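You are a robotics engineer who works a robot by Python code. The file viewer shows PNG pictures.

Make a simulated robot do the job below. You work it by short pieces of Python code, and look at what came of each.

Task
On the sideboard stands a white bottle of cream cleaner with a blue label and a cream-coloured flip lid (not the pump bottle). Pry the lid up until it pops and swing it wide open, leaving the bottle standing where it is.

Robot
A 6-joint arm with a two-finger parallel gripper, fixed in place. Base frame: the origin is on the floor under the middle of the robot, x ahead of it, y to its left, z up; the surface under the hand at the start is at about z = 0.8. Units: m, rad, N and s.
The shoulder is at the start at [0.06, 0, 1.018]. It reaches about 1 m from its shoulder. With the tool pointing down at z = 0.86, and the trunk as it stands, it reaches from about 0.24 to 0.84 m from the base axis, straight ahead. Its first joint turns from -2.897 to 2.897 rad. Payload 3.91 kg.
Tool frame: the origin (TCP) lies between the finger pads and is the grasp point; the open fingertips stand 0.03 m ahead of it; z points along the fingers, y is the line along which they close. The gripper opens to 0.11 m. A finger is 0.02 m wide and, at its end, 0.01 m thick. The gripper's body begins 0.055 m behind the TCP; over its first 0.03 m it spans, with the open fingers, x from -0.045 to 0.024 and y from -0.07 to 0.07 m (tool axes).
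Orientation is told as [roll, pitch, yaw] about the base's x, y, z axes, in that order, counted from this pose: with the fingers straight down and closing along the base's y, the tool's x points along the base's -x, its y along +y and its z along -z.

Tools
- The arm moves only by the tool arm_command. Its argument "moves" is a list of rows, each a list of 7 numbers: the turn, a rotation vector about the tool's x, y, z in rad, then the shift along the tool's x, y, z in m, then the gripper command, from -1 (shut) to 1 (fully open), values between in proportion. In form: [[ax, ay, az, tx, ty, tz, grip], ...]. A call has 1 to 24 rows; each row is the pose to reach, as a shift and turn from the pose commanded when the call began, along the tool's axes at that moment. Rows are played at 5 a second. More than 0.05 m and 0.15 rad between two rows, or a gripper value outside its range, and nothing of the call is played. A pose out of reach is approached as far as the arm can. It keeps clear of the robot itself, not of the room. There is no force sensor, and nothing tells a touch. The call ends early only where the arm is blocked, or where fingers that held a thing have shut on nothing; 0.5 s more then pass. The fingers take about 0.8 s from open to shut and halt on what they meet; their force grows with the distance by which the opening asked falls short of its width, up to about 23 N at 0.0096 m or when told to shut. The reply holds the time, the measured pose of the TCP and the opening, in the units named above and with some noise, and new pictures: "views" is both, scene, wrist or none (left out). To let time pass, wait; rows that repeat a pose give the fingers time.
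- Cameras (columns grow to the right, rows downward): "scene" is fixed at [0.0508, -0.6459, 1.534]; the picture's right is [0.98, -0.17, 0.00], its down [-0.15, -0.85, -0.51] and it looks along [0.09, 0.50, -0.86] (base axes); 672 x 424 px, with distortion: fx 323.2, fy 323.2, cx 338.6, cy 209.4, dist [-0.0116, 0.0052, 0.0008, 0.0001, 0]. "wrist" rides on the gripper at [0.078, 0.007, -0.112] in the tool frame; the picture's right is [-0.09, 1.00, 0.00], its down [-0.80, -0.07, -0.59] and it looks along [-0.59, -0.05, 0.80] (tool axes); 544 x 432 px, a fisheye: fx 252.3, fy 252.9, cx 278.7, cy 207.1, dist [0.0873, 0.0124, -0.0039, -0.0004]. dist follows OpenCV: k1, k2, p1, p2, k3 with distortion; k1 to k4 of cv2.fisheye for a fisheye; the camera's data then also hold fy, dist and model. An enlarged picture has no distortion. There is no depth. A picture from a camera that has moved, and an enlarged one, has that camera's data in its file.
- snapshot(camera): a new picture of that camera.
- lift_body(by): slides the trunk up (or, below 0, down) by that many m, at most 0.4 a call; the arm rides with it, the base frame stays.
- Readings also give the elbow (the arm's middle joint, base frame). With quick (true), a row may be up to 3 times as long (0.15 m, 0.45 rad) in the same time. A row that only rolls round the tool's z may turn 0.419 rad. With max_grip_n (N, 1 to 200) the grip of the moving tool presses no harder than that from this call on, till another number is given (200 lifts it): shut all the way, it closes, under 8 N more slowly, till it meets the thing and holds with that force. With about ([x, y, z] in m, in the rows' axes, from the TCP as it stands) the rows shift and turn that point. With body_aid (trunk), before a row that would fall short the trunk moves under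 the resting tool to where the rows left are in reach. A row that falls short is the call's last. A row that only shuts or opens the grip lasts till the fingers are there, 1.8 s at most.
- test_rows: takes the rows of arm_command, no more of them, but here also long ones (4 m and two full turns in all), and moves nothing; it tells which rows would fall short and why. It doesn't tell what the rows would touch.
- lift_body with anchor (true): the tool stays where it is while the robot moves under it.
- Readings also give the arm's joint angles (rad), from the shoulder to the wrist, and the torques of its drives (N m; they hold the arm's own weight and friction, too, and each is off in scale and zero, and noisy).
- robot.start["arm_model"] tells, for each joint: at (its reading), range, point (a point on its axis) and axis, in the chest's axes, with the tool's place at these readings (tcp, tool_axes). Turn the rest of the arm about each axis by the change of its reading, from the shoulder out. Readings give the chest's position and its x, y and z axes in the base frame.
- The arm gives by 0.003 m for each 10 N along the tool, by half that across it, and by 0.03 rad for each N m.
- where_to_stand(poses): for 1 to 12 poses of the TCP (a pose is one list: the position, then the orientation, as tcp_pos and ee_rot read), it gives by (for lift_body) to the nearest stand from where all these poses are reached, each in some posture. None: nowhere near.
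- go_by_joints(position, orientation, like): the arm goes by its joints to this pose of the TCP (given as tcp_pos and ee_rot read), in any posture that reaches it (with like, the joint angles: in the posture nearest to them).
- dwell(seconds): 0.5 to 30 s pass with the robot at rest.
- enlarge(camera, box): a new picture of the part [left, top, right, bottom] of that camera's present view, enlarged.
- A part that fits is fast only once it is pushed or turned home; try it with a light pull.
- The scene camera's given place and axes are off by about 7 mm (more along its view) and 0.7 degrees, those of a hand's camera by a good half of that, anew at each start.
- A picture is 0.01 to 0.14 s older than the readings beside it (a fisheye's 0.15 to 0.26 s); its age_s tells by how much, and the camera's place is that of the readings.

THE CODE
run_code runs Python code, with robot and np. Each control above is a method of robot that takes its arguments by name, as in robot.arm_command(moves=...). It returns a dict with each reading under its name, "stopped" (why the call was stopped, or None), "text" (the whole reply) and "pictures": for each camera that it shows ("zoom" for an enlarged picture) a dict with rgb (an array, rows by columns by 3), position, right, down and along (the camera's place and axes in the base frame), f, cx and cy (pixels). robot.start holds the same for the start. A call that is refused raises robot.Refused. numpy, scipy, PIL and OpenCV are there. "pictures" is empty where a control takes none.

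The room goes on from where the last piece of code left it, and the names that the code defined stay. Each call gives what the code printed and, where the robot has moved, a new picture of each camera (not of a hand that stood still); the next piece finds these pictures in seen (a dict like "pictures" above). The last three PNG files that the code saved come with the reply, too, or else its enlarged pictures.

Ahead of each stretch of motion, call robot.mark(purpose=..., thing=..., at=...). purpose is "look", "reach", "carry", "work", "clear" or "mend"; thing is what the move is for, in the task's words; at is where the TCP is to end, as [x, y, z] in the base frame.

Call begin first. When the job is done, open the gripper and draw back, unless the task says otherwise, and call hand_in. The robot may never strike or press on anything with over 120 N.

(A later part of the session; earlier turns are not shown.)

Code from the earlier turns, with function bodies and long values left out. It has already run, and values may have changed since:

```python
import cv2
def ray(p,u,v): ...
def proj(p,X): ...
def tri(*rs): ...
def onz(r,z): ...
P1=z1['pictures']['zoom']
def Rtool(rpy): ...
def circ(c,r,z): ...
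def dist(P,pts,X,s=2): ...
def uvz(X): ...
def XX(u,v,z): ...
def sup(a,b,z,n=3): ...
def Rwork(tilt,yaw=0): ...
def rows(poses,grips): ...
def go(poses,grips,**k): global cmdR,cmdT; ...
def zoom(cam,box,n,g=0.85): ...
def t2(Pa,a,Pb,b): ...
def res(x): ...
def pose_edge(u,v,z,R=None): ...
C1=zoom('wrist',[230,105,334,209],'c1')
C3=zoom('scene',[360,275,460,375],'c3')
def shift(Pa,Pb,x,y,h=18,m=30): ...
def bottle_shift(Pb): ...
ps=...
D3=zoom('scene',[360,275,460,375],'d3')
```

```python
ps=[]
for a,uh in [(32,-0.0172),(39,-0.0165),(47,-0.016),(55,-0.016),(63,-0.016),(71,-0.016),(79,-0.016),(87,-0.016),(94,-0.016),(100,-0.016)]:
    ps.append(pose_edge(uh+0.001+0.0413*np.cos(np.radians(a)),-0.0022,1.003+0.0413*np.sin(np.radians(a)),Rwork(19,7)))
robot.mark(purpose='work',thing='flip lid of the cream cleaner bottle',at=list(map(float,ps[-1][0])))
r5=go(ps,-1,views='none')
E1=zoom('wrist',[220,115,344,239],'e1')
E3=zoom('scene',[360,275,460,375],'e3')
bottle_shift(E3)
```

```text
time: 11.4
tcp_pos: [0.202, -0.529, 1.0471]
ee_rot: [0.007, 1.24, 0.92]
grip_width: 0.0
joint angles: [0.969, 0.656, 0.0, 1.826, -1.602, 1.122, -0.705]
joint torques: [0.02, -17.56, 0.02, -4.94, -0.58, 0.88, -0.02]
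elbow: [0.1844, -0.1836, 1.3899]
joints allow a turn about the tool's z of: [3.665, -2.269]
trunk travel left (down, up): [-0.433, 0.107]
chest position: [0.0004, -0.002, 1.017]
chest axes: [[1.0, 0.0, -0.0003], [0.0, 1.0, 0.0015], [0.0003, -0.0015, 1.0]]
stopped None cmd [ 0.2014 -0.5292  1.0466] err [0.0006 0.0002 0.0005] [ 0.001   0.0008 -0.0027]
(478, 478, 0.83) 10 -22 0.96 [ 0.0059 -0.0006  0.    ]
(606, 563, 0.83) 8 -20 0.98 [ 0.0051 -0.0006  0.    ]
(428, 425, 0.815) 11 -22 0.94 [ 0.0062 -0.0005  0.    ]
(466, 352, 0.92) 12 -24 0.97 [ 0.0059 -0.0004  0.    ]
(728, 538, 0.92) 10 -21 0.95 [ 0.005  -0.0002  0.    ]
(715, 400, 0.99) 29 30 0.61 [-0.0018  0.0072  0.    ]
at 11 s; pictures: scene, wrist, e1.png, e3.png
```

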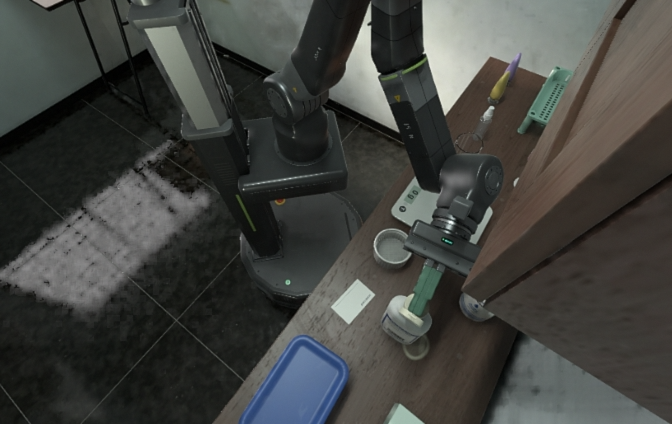

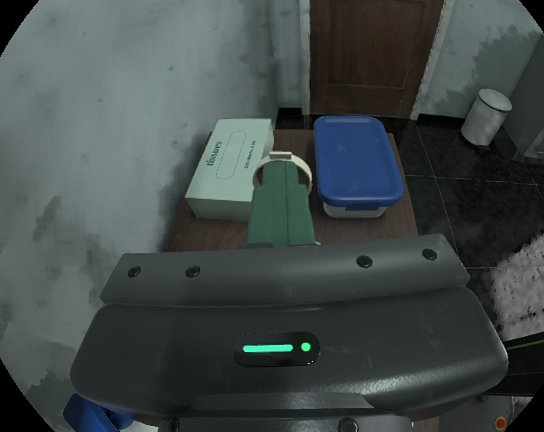

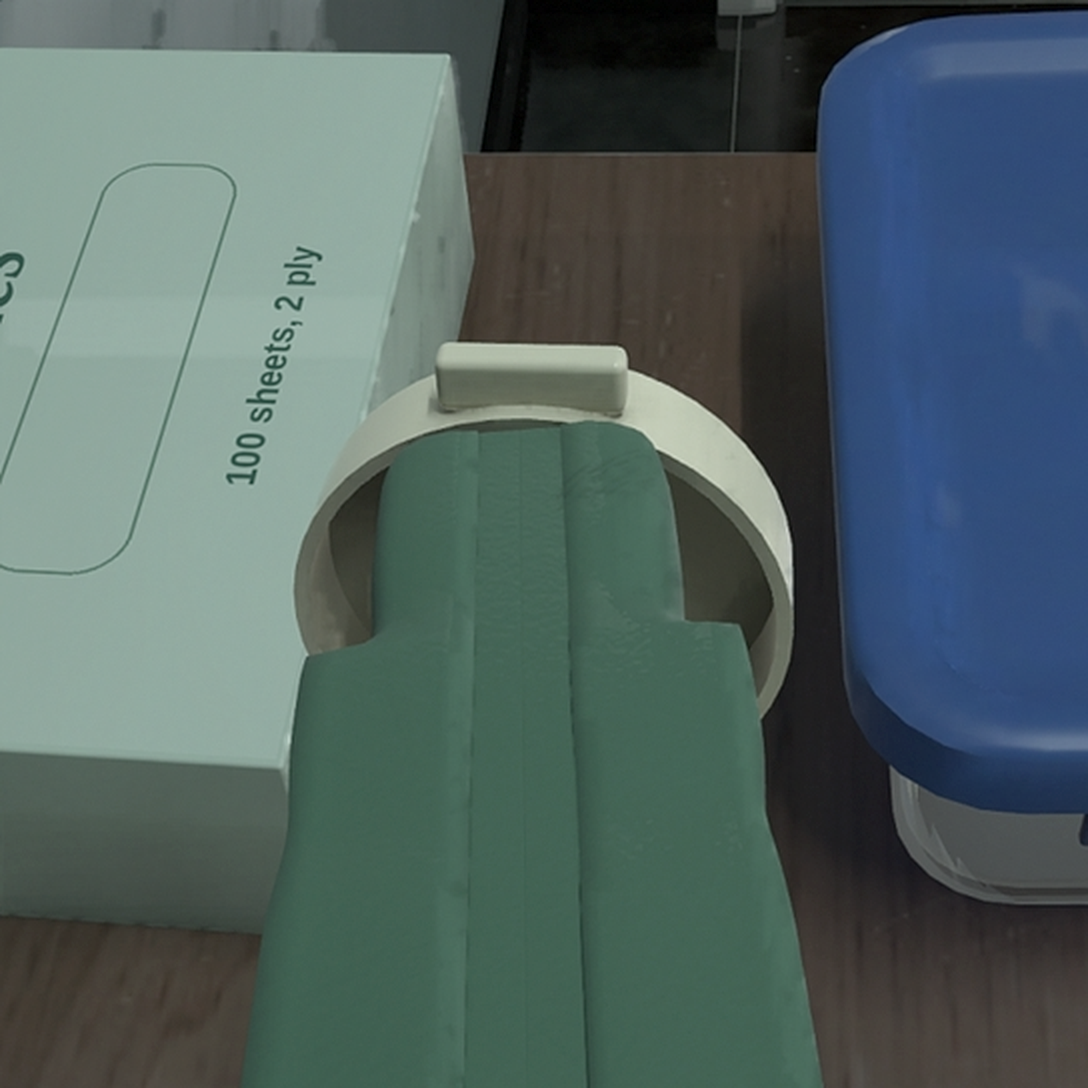

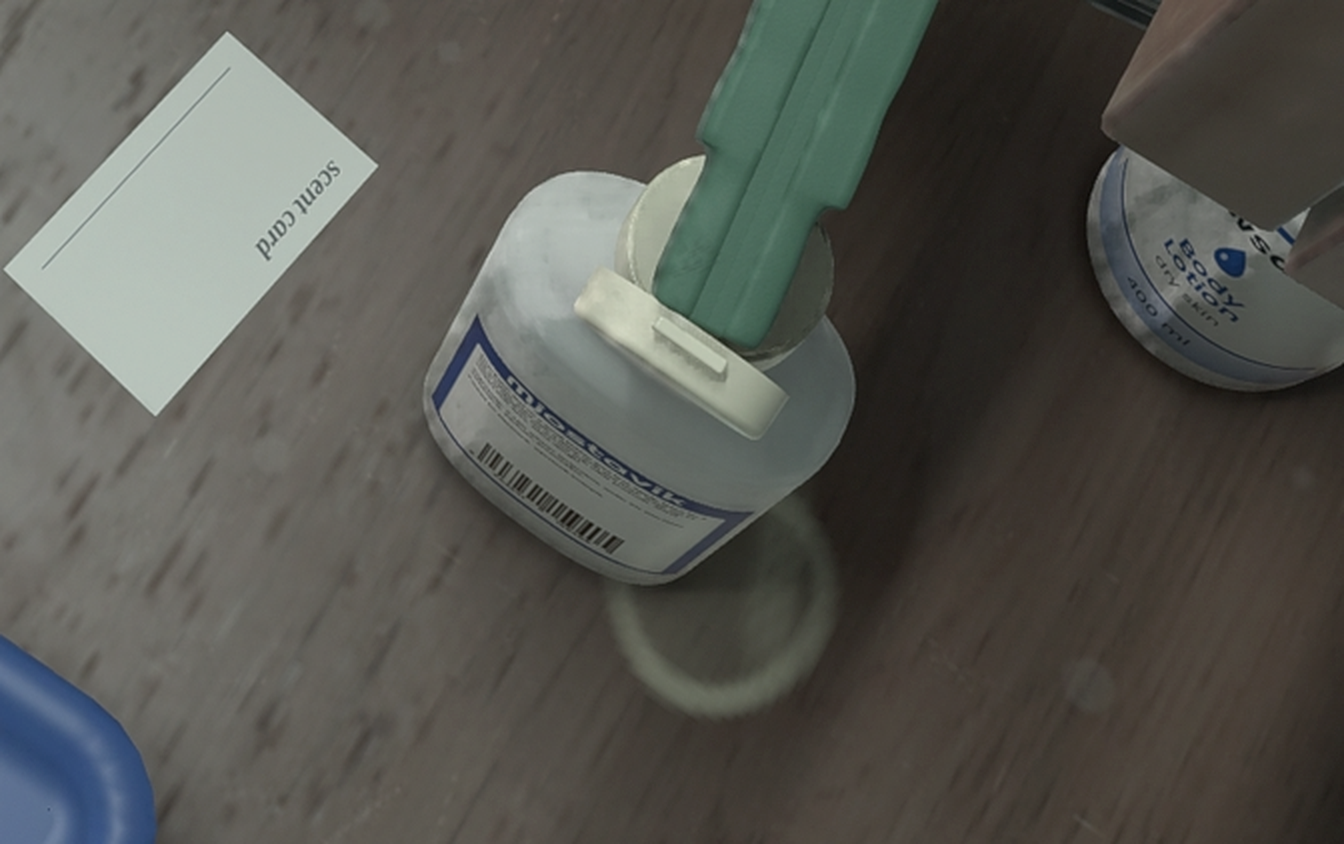

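```python
def lid_angle(Pa,a1,a2,Pb,b1,b2,uh=-0.0154):
    p=(t2(Pa,a1,Pb,b1)[0]+t2(Pa,a2,Pb,b2)[0])/2
    print('lip',p,'r',np.hypot(p[0]-uh,p[2]-1.003),'angle',np.degrees(np.arctan2(p[2]-1.003,p[0]-uh)-np.arctan2(0.005,0.0433))%360)
lid_angle(E3,(654,325),(720,374),E1,(626,346),(440,343))
ps=[pose_edge(u,-0.0025,z,Rwork(19,7)) for u,z in [(-0.026,1.0437),(-0.031,1.0436),(-0.036,1.0434),(-0.040,1.0431),(-0.043,1.0428)]]
robot.mark(purpose='work',thing='flip lid of the cream cleaner bottle',at=list(map(float,ps[-1][0])))
r6=go(ps,-1,views='none')
F1=zoom('wrist',[220,115,344,239],'f1')
F3=zoom('scene',[360,275,460,375],'f3')
bottle_shift(F3)
```

```text
lip [-0.029  -0.0023  1.0466] r 0.04564498784300658 angle 100.73073686100237
time: 12.7
tcp_pos: [0.1866, -0.5426, 1.0452]
ee_rot: [0.007, 1.24, 0.92]
grip_width: 0.0
joint angles: [1.018, 0.665, 0.0, 1.817, -1.641, 1.093, -0.707]
joint torques: [0.15, -17.76, -0.04, -5.03, -0.58, 0.9, 0.01]
elbow: [0.1784, -0.193, 1.385]
joints allow a turn about the tool's z of: [3.665, -2.269]
trunk travel left (down, up): [-0.433, 0.107]
chest position: [0.0003, -0.0021, 1.017]
chest axes: [[1.0, 0.0, -0.0002], [0.0, 1.0, 0.0015], [0.0002, -0.0015, 1.0]]
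stopped None cmd [ 0.1865 -0.5437  1.0457] err [ 0.0001  0.0011 -0.0005] [ 0.001   0.0008 -0.0027]
(478, 478, 0.83) 10 -22 0.96 [ 0.0059 -0.0006  0.    ]
(606, 563, 0.83) 8 -20 0.98 [ 0.0051 -0.0006  0.    ]
(428, 425, 0.815) 11 -22 0.94 [ 0.0062 -0.0005  0.    ]
(466, 352, 0.92) 12 -24 0.98 [ 0.0059 -0.0004  0.    ]
(728, 538, 0.92) 10 -21 0.96 [ 0.005  -0.0002  0.    ]
(715, 400, 0.99) 9 -11 0.56 [0.0028 0.0005 0.    ]
at 13 s; pictures: scene, wrist, f1.png, f3.png
```

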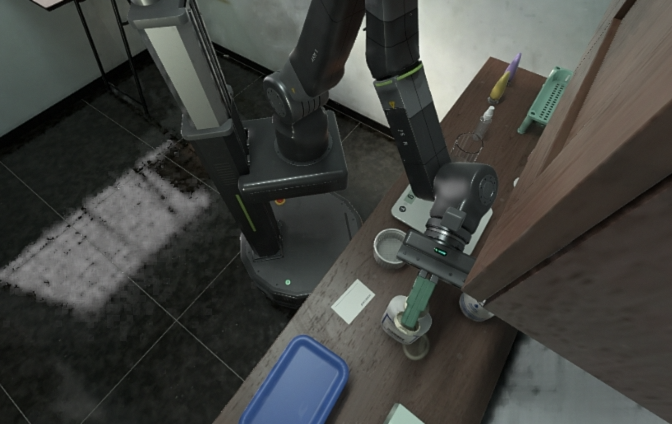

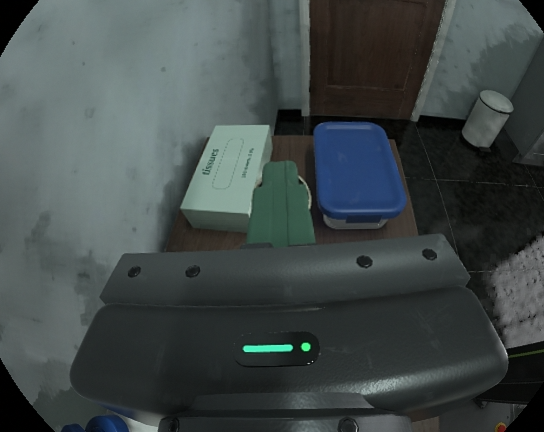

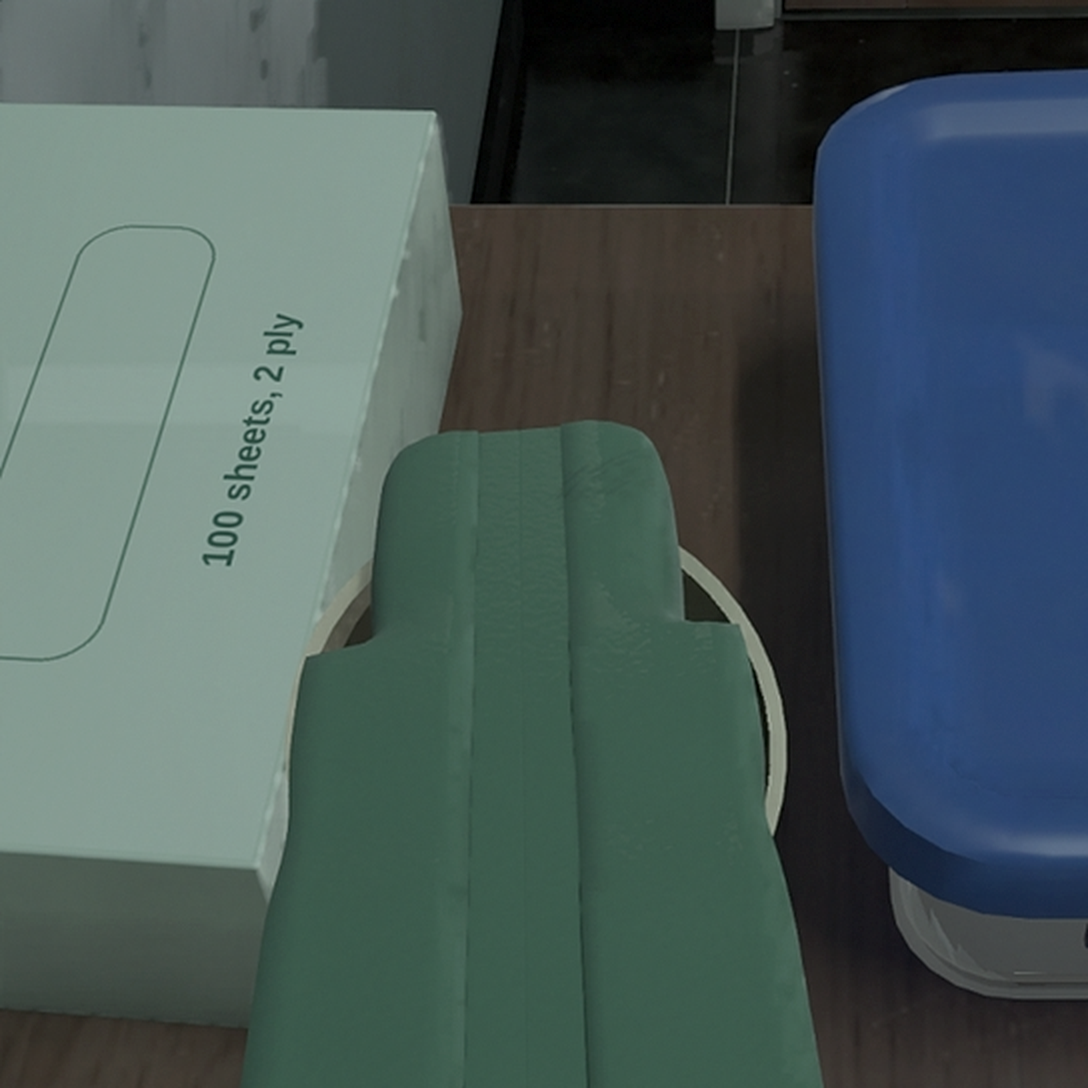

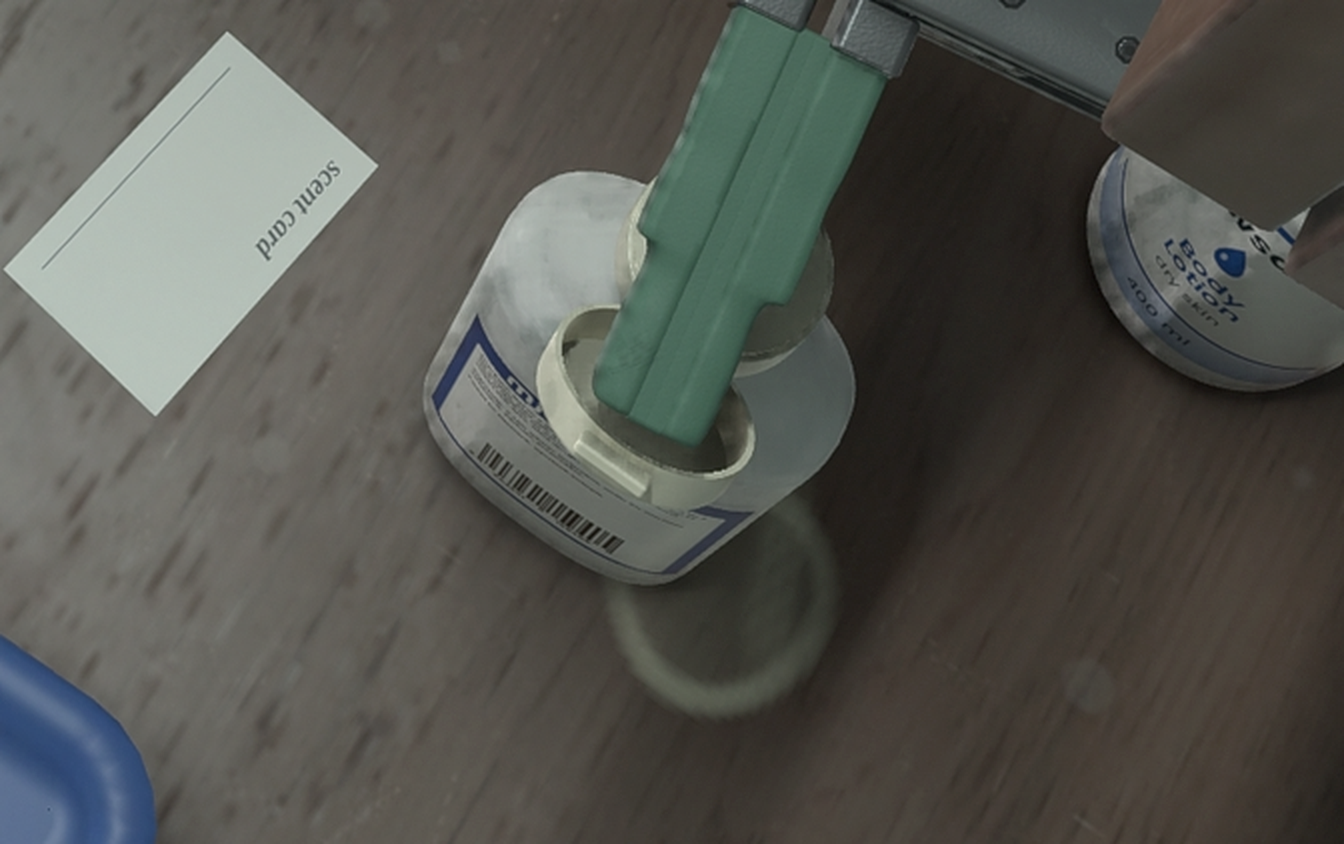

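```python
def ang_scene(P,q,uh=-0.0154):
    best=[]
    for a in np.arange(60,200,0.5):
        t=np.radians(a);r,h=0.045,0.002
        X=XX(uh+r*np.cos(t)-h*np.sin(t),-0.001,1.003+r*np.sin(t)+h*np.cos(t))
        best.append((np.linalg.norm(proj(P,X)[0]*2-np.array(q)),a))
    return min(best)
print(ang_scene(E3,(694,340)),ang_scene(F3,(612,462)))
ps=[pose_edge(u,-0.0025,z,Rwork(19,7)) for u,z in [(-0.0455,1.0422),(-0.0485,1.0411),(-0.0515,1.0398),(-0.054,1.0385)]]
robot.mark(purpose='work',thing='flip lid of the cream cleaner bottle',at=list(map(float,ps[-1][0])))
r7=go(ps,-1,views='none')
G3=zoom('scene',[360,275,460,375],'g3')
bottle_shift(G3)
```

```text
(np.float64(4.203959312242876), np.float64(102.0)) (np.float64(11.312971019681683), np.float64(136.0))
time: 13.9
tcp_pos: [0.1774, -0.5495, 1.042]
ee_rot: [0.006, 1.244, 0.917]
grip_width: 0.0
joint angles: [1.047, 0.675, 0.0, 1.813, -1.672, 1.079, -0.695]
joint torques: [0.38, -15.6, 0.03, -3.87, -0.08, 0.29, 0.02]
elbow: [0.1758, -0.1966, 1.3838]
joints allow a turn about the tool's z of: [3.665, -2.269]
trunk travel left (down, up): [-0.433, 0.107]
chest position: [0.0003, -0.0018, 1.017]
chest axes: [[1.0, 0.0, -0.0002], [0.0, 1.0, 0.0013], [0.0002, -0.0013, 1.0]]
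stopped None cmd [ 0.1788 -0.5515  1.0414] err [-0.0014  0.002   0.0006] [-0.0009  0.0048 -0.0017]
(478, 478, 0.83) 7 -18 0.89 [ 0.0046 -0.0007  0.    ]
(606, 563, 0.83) -5 19 0.64 [-0.0045  0.0011  0.    ]
(428, 425, 0.815) 9 -20 0.92 [ 0.0055 -0.0006  0.    ]
(466, 352, 0.92) 4 -12 0.92 [ 0.0027 -0.0006  0.    ]
(728, 538, 0.92) 1 -9 0.96 [ 0.0017 -0.0007  0.    ]
(715, 400, 0.99) -17 13 0.48 [-0.004  -0.0016  0.    ]
at 14 s; pictures: scene, wrist, g3.png
```

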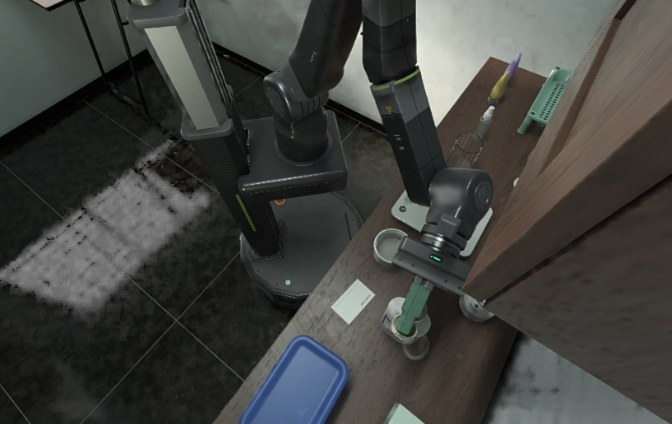

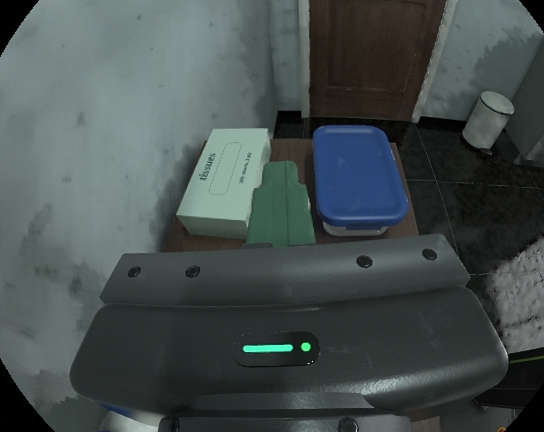

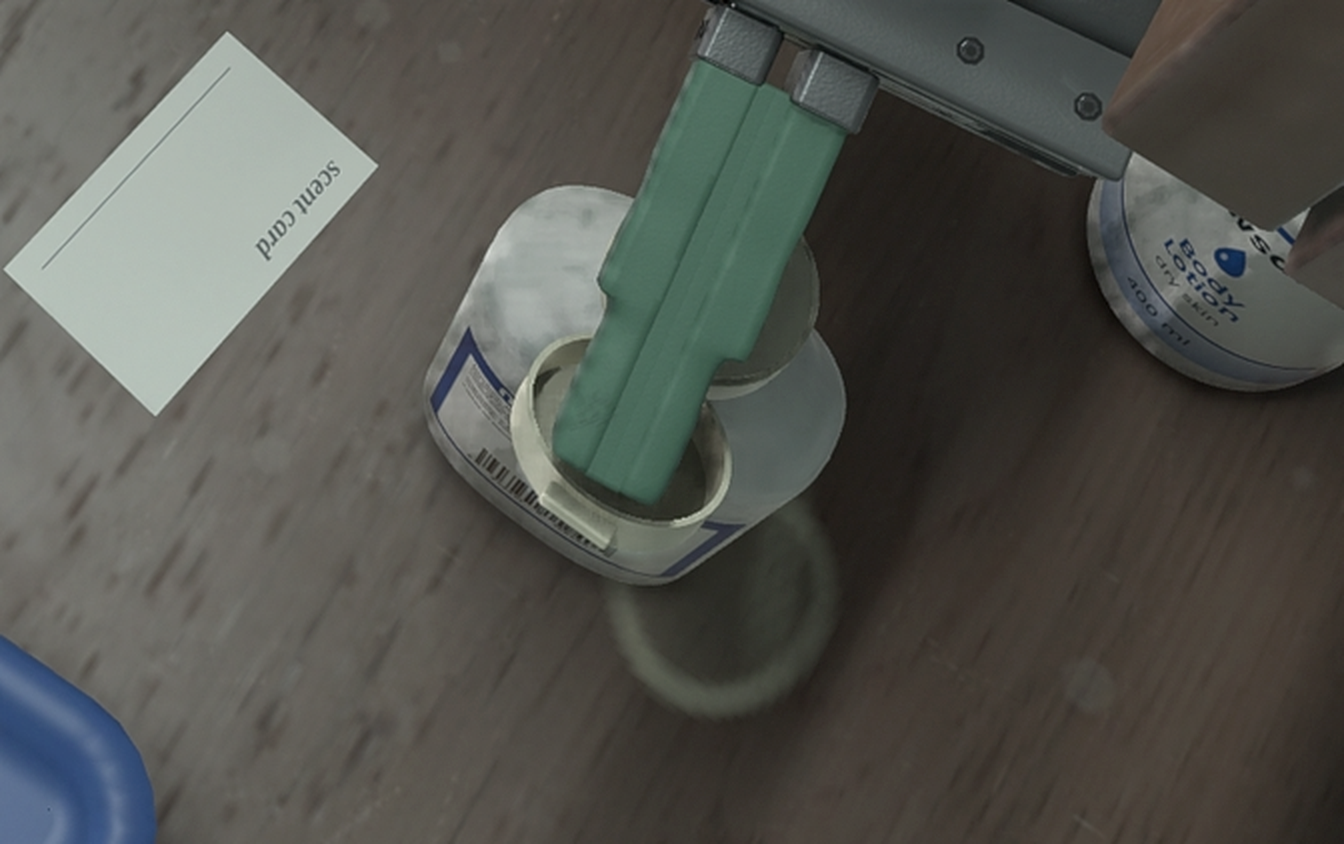

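```python
path=[(-0.0525,-0.0025,1.0393),(-0.0505,-0.0025,1.0403),(-0.0483,-0.0025,1.0413),(-0.046,-0.0025,1.0422),(-0.043,-0.0025,1.0435),(-0.037,-0.003,1.046),(-0.026,-0.005,1.050),(-0.009,-0.010,1.056),(0.013,-0.018,1.062),(0.036,-0.028,1.068),(0.056,-0.037,1.073),(0.069,-0.043,1.076),(0.074,-0.045,1.077)]
ps=[pose_edge(*q,Rwork(19,7)) for q in path]
gs=[-1]*6+[-0.7,-0.3,0.1,0.5,0.8,1,1]
print(robot.test_rows(moves=rows(ps,gs))['text'])
robot.mark(purpose='clear',thing='cream cleaner bottle',at=list(map(float,ps[-1][0])))
r8=go(ps,gs,views='none')
H1=zoom('wrist',[160,110,300,250],'h1')
H3=zoom('scene',[360,275,460,375],'h3')
bottle_shift(H3)
```

```text
every row is in reach
time: 16.7
tcp_pos: [0.2382, -0.4276, 1.0784]
ee_rot: [0.01, 1.237, 0.922]
grip_width: 0.11
joint angles: [0.721, 0.511, 0.0, 1.95, -1.401, 1.276, -0.719]
joint torques: [0.38, -13.88, 0.02, -5.07, -0.62, 0.97, -0.08]
elbow: [0.1879, -0.1119, 1.4183]
joints allow a turn about the tool's z of: [3.665, -2.269]
trunk travel left (down, up): [-0.433, 0.107]
chest position: [0.0005, -0.0014, 1.017]
chest axes: [[1.0, 0.0, -0.0004], [0.0, 1.0, 0.0009], [0.0004, -0.0009, 1.0]]
stopped None cmd [ 0.2388 -0.4307  1.0799] err [-0.0006  0.0031 -0.0015] [-0.0002 -0.0022 -0.0034]
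(478, 478, 0.83) 10 -22 0.96 [ 0.0059 -0.0006  0.    ]
(606, 563, 0.83) 8 -20 0.98 [ 0.0051 -0.0006  0.    ]
(428, 425, 0.815) 11 -22 0.94 [ 0.0062 -0.0005  0.    ]
(466, 352, 0.92) 12 -23 0.99 [ 0.0058 -0.0003  0.    ]
(728, 538, 0.92) 10 -21 0.9 [ 0.005  -0.0002  0.    ]
(715, 400, 0.99) 30 -30 0.57 [0.0083 0.0021 0.    ]
at 17 s; pictures: scene, wrist, h1.png, h3.png
```

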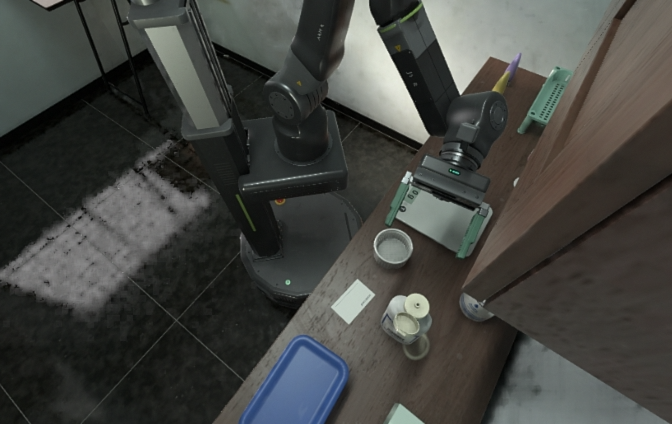

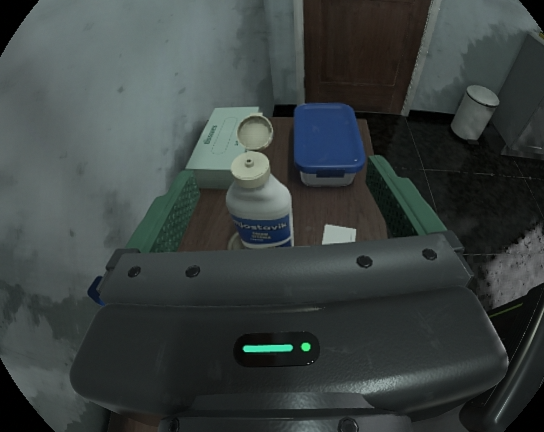

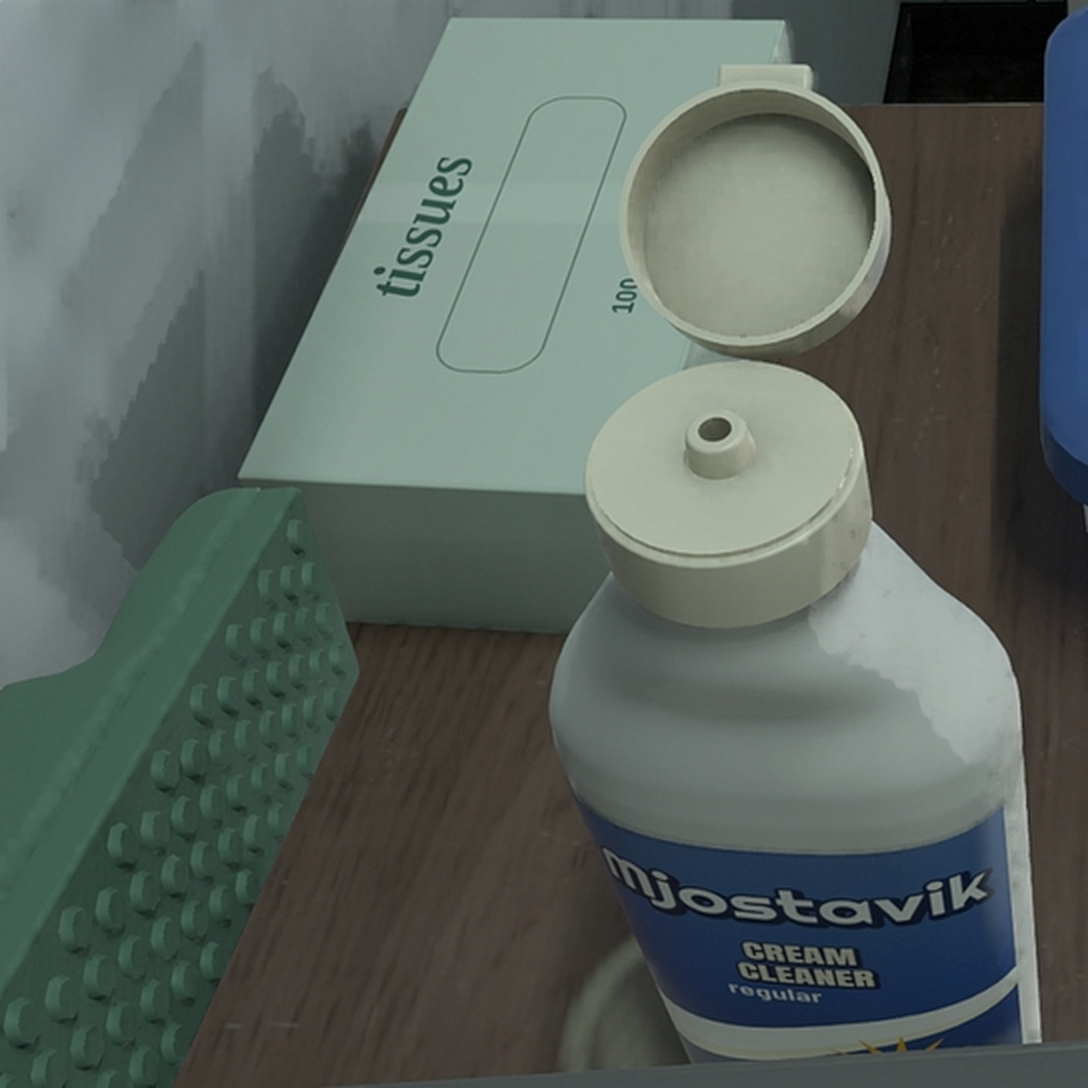

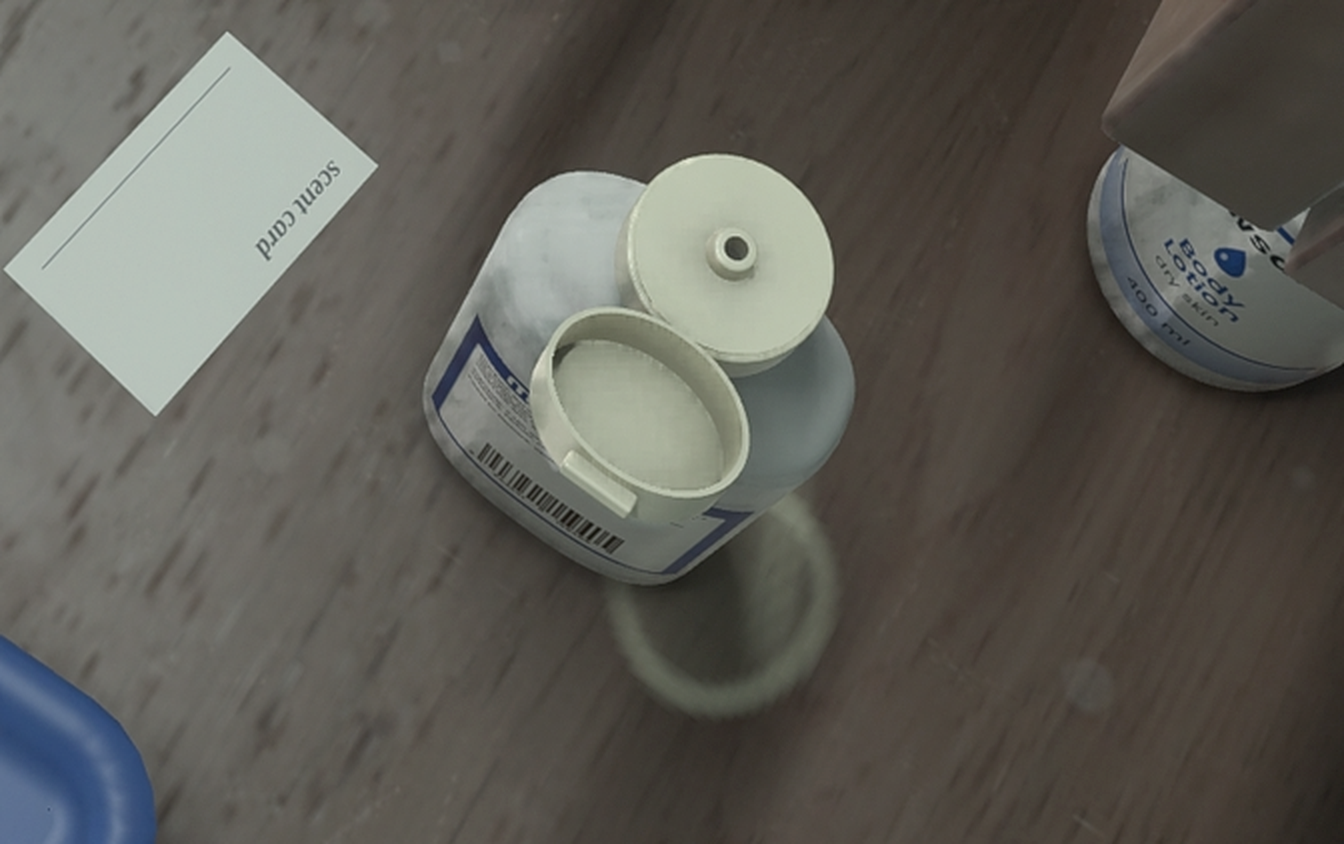

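```python
import time;time.sleep(2)
I3=zoom('scene',[360,275,460,375],'i3')
print('lip drift px',shift(H3,I3,600,482,h=35,m=15),'angle',ang_scene(I3,(603,478)))
print('pump',shift(P1,I3,1190,280,h=40,m=15),'card',shift(P1,I3,300,210,h=40,m=15))
```

```text
lip drift px (0, 0, 0.9996083974838257) angle (np.float64(10.301414931009855), np.float64(141.0))
pump (0, 0, 0.9964483976364136) card (0, 0, 0.999387800693512)
at 17 s; pictures: i3.png
```

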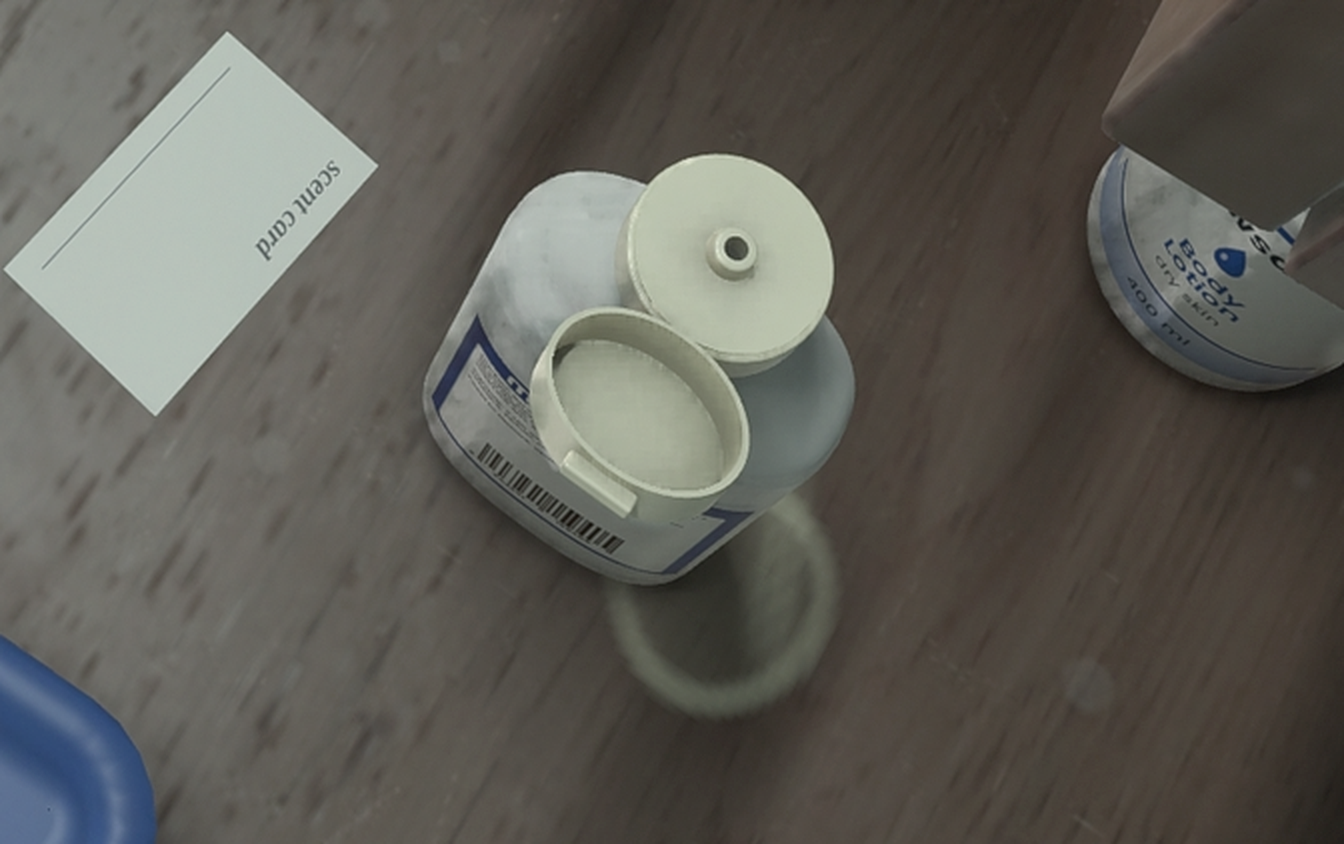

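Request:
hand_in()

```text
Handed in.
```

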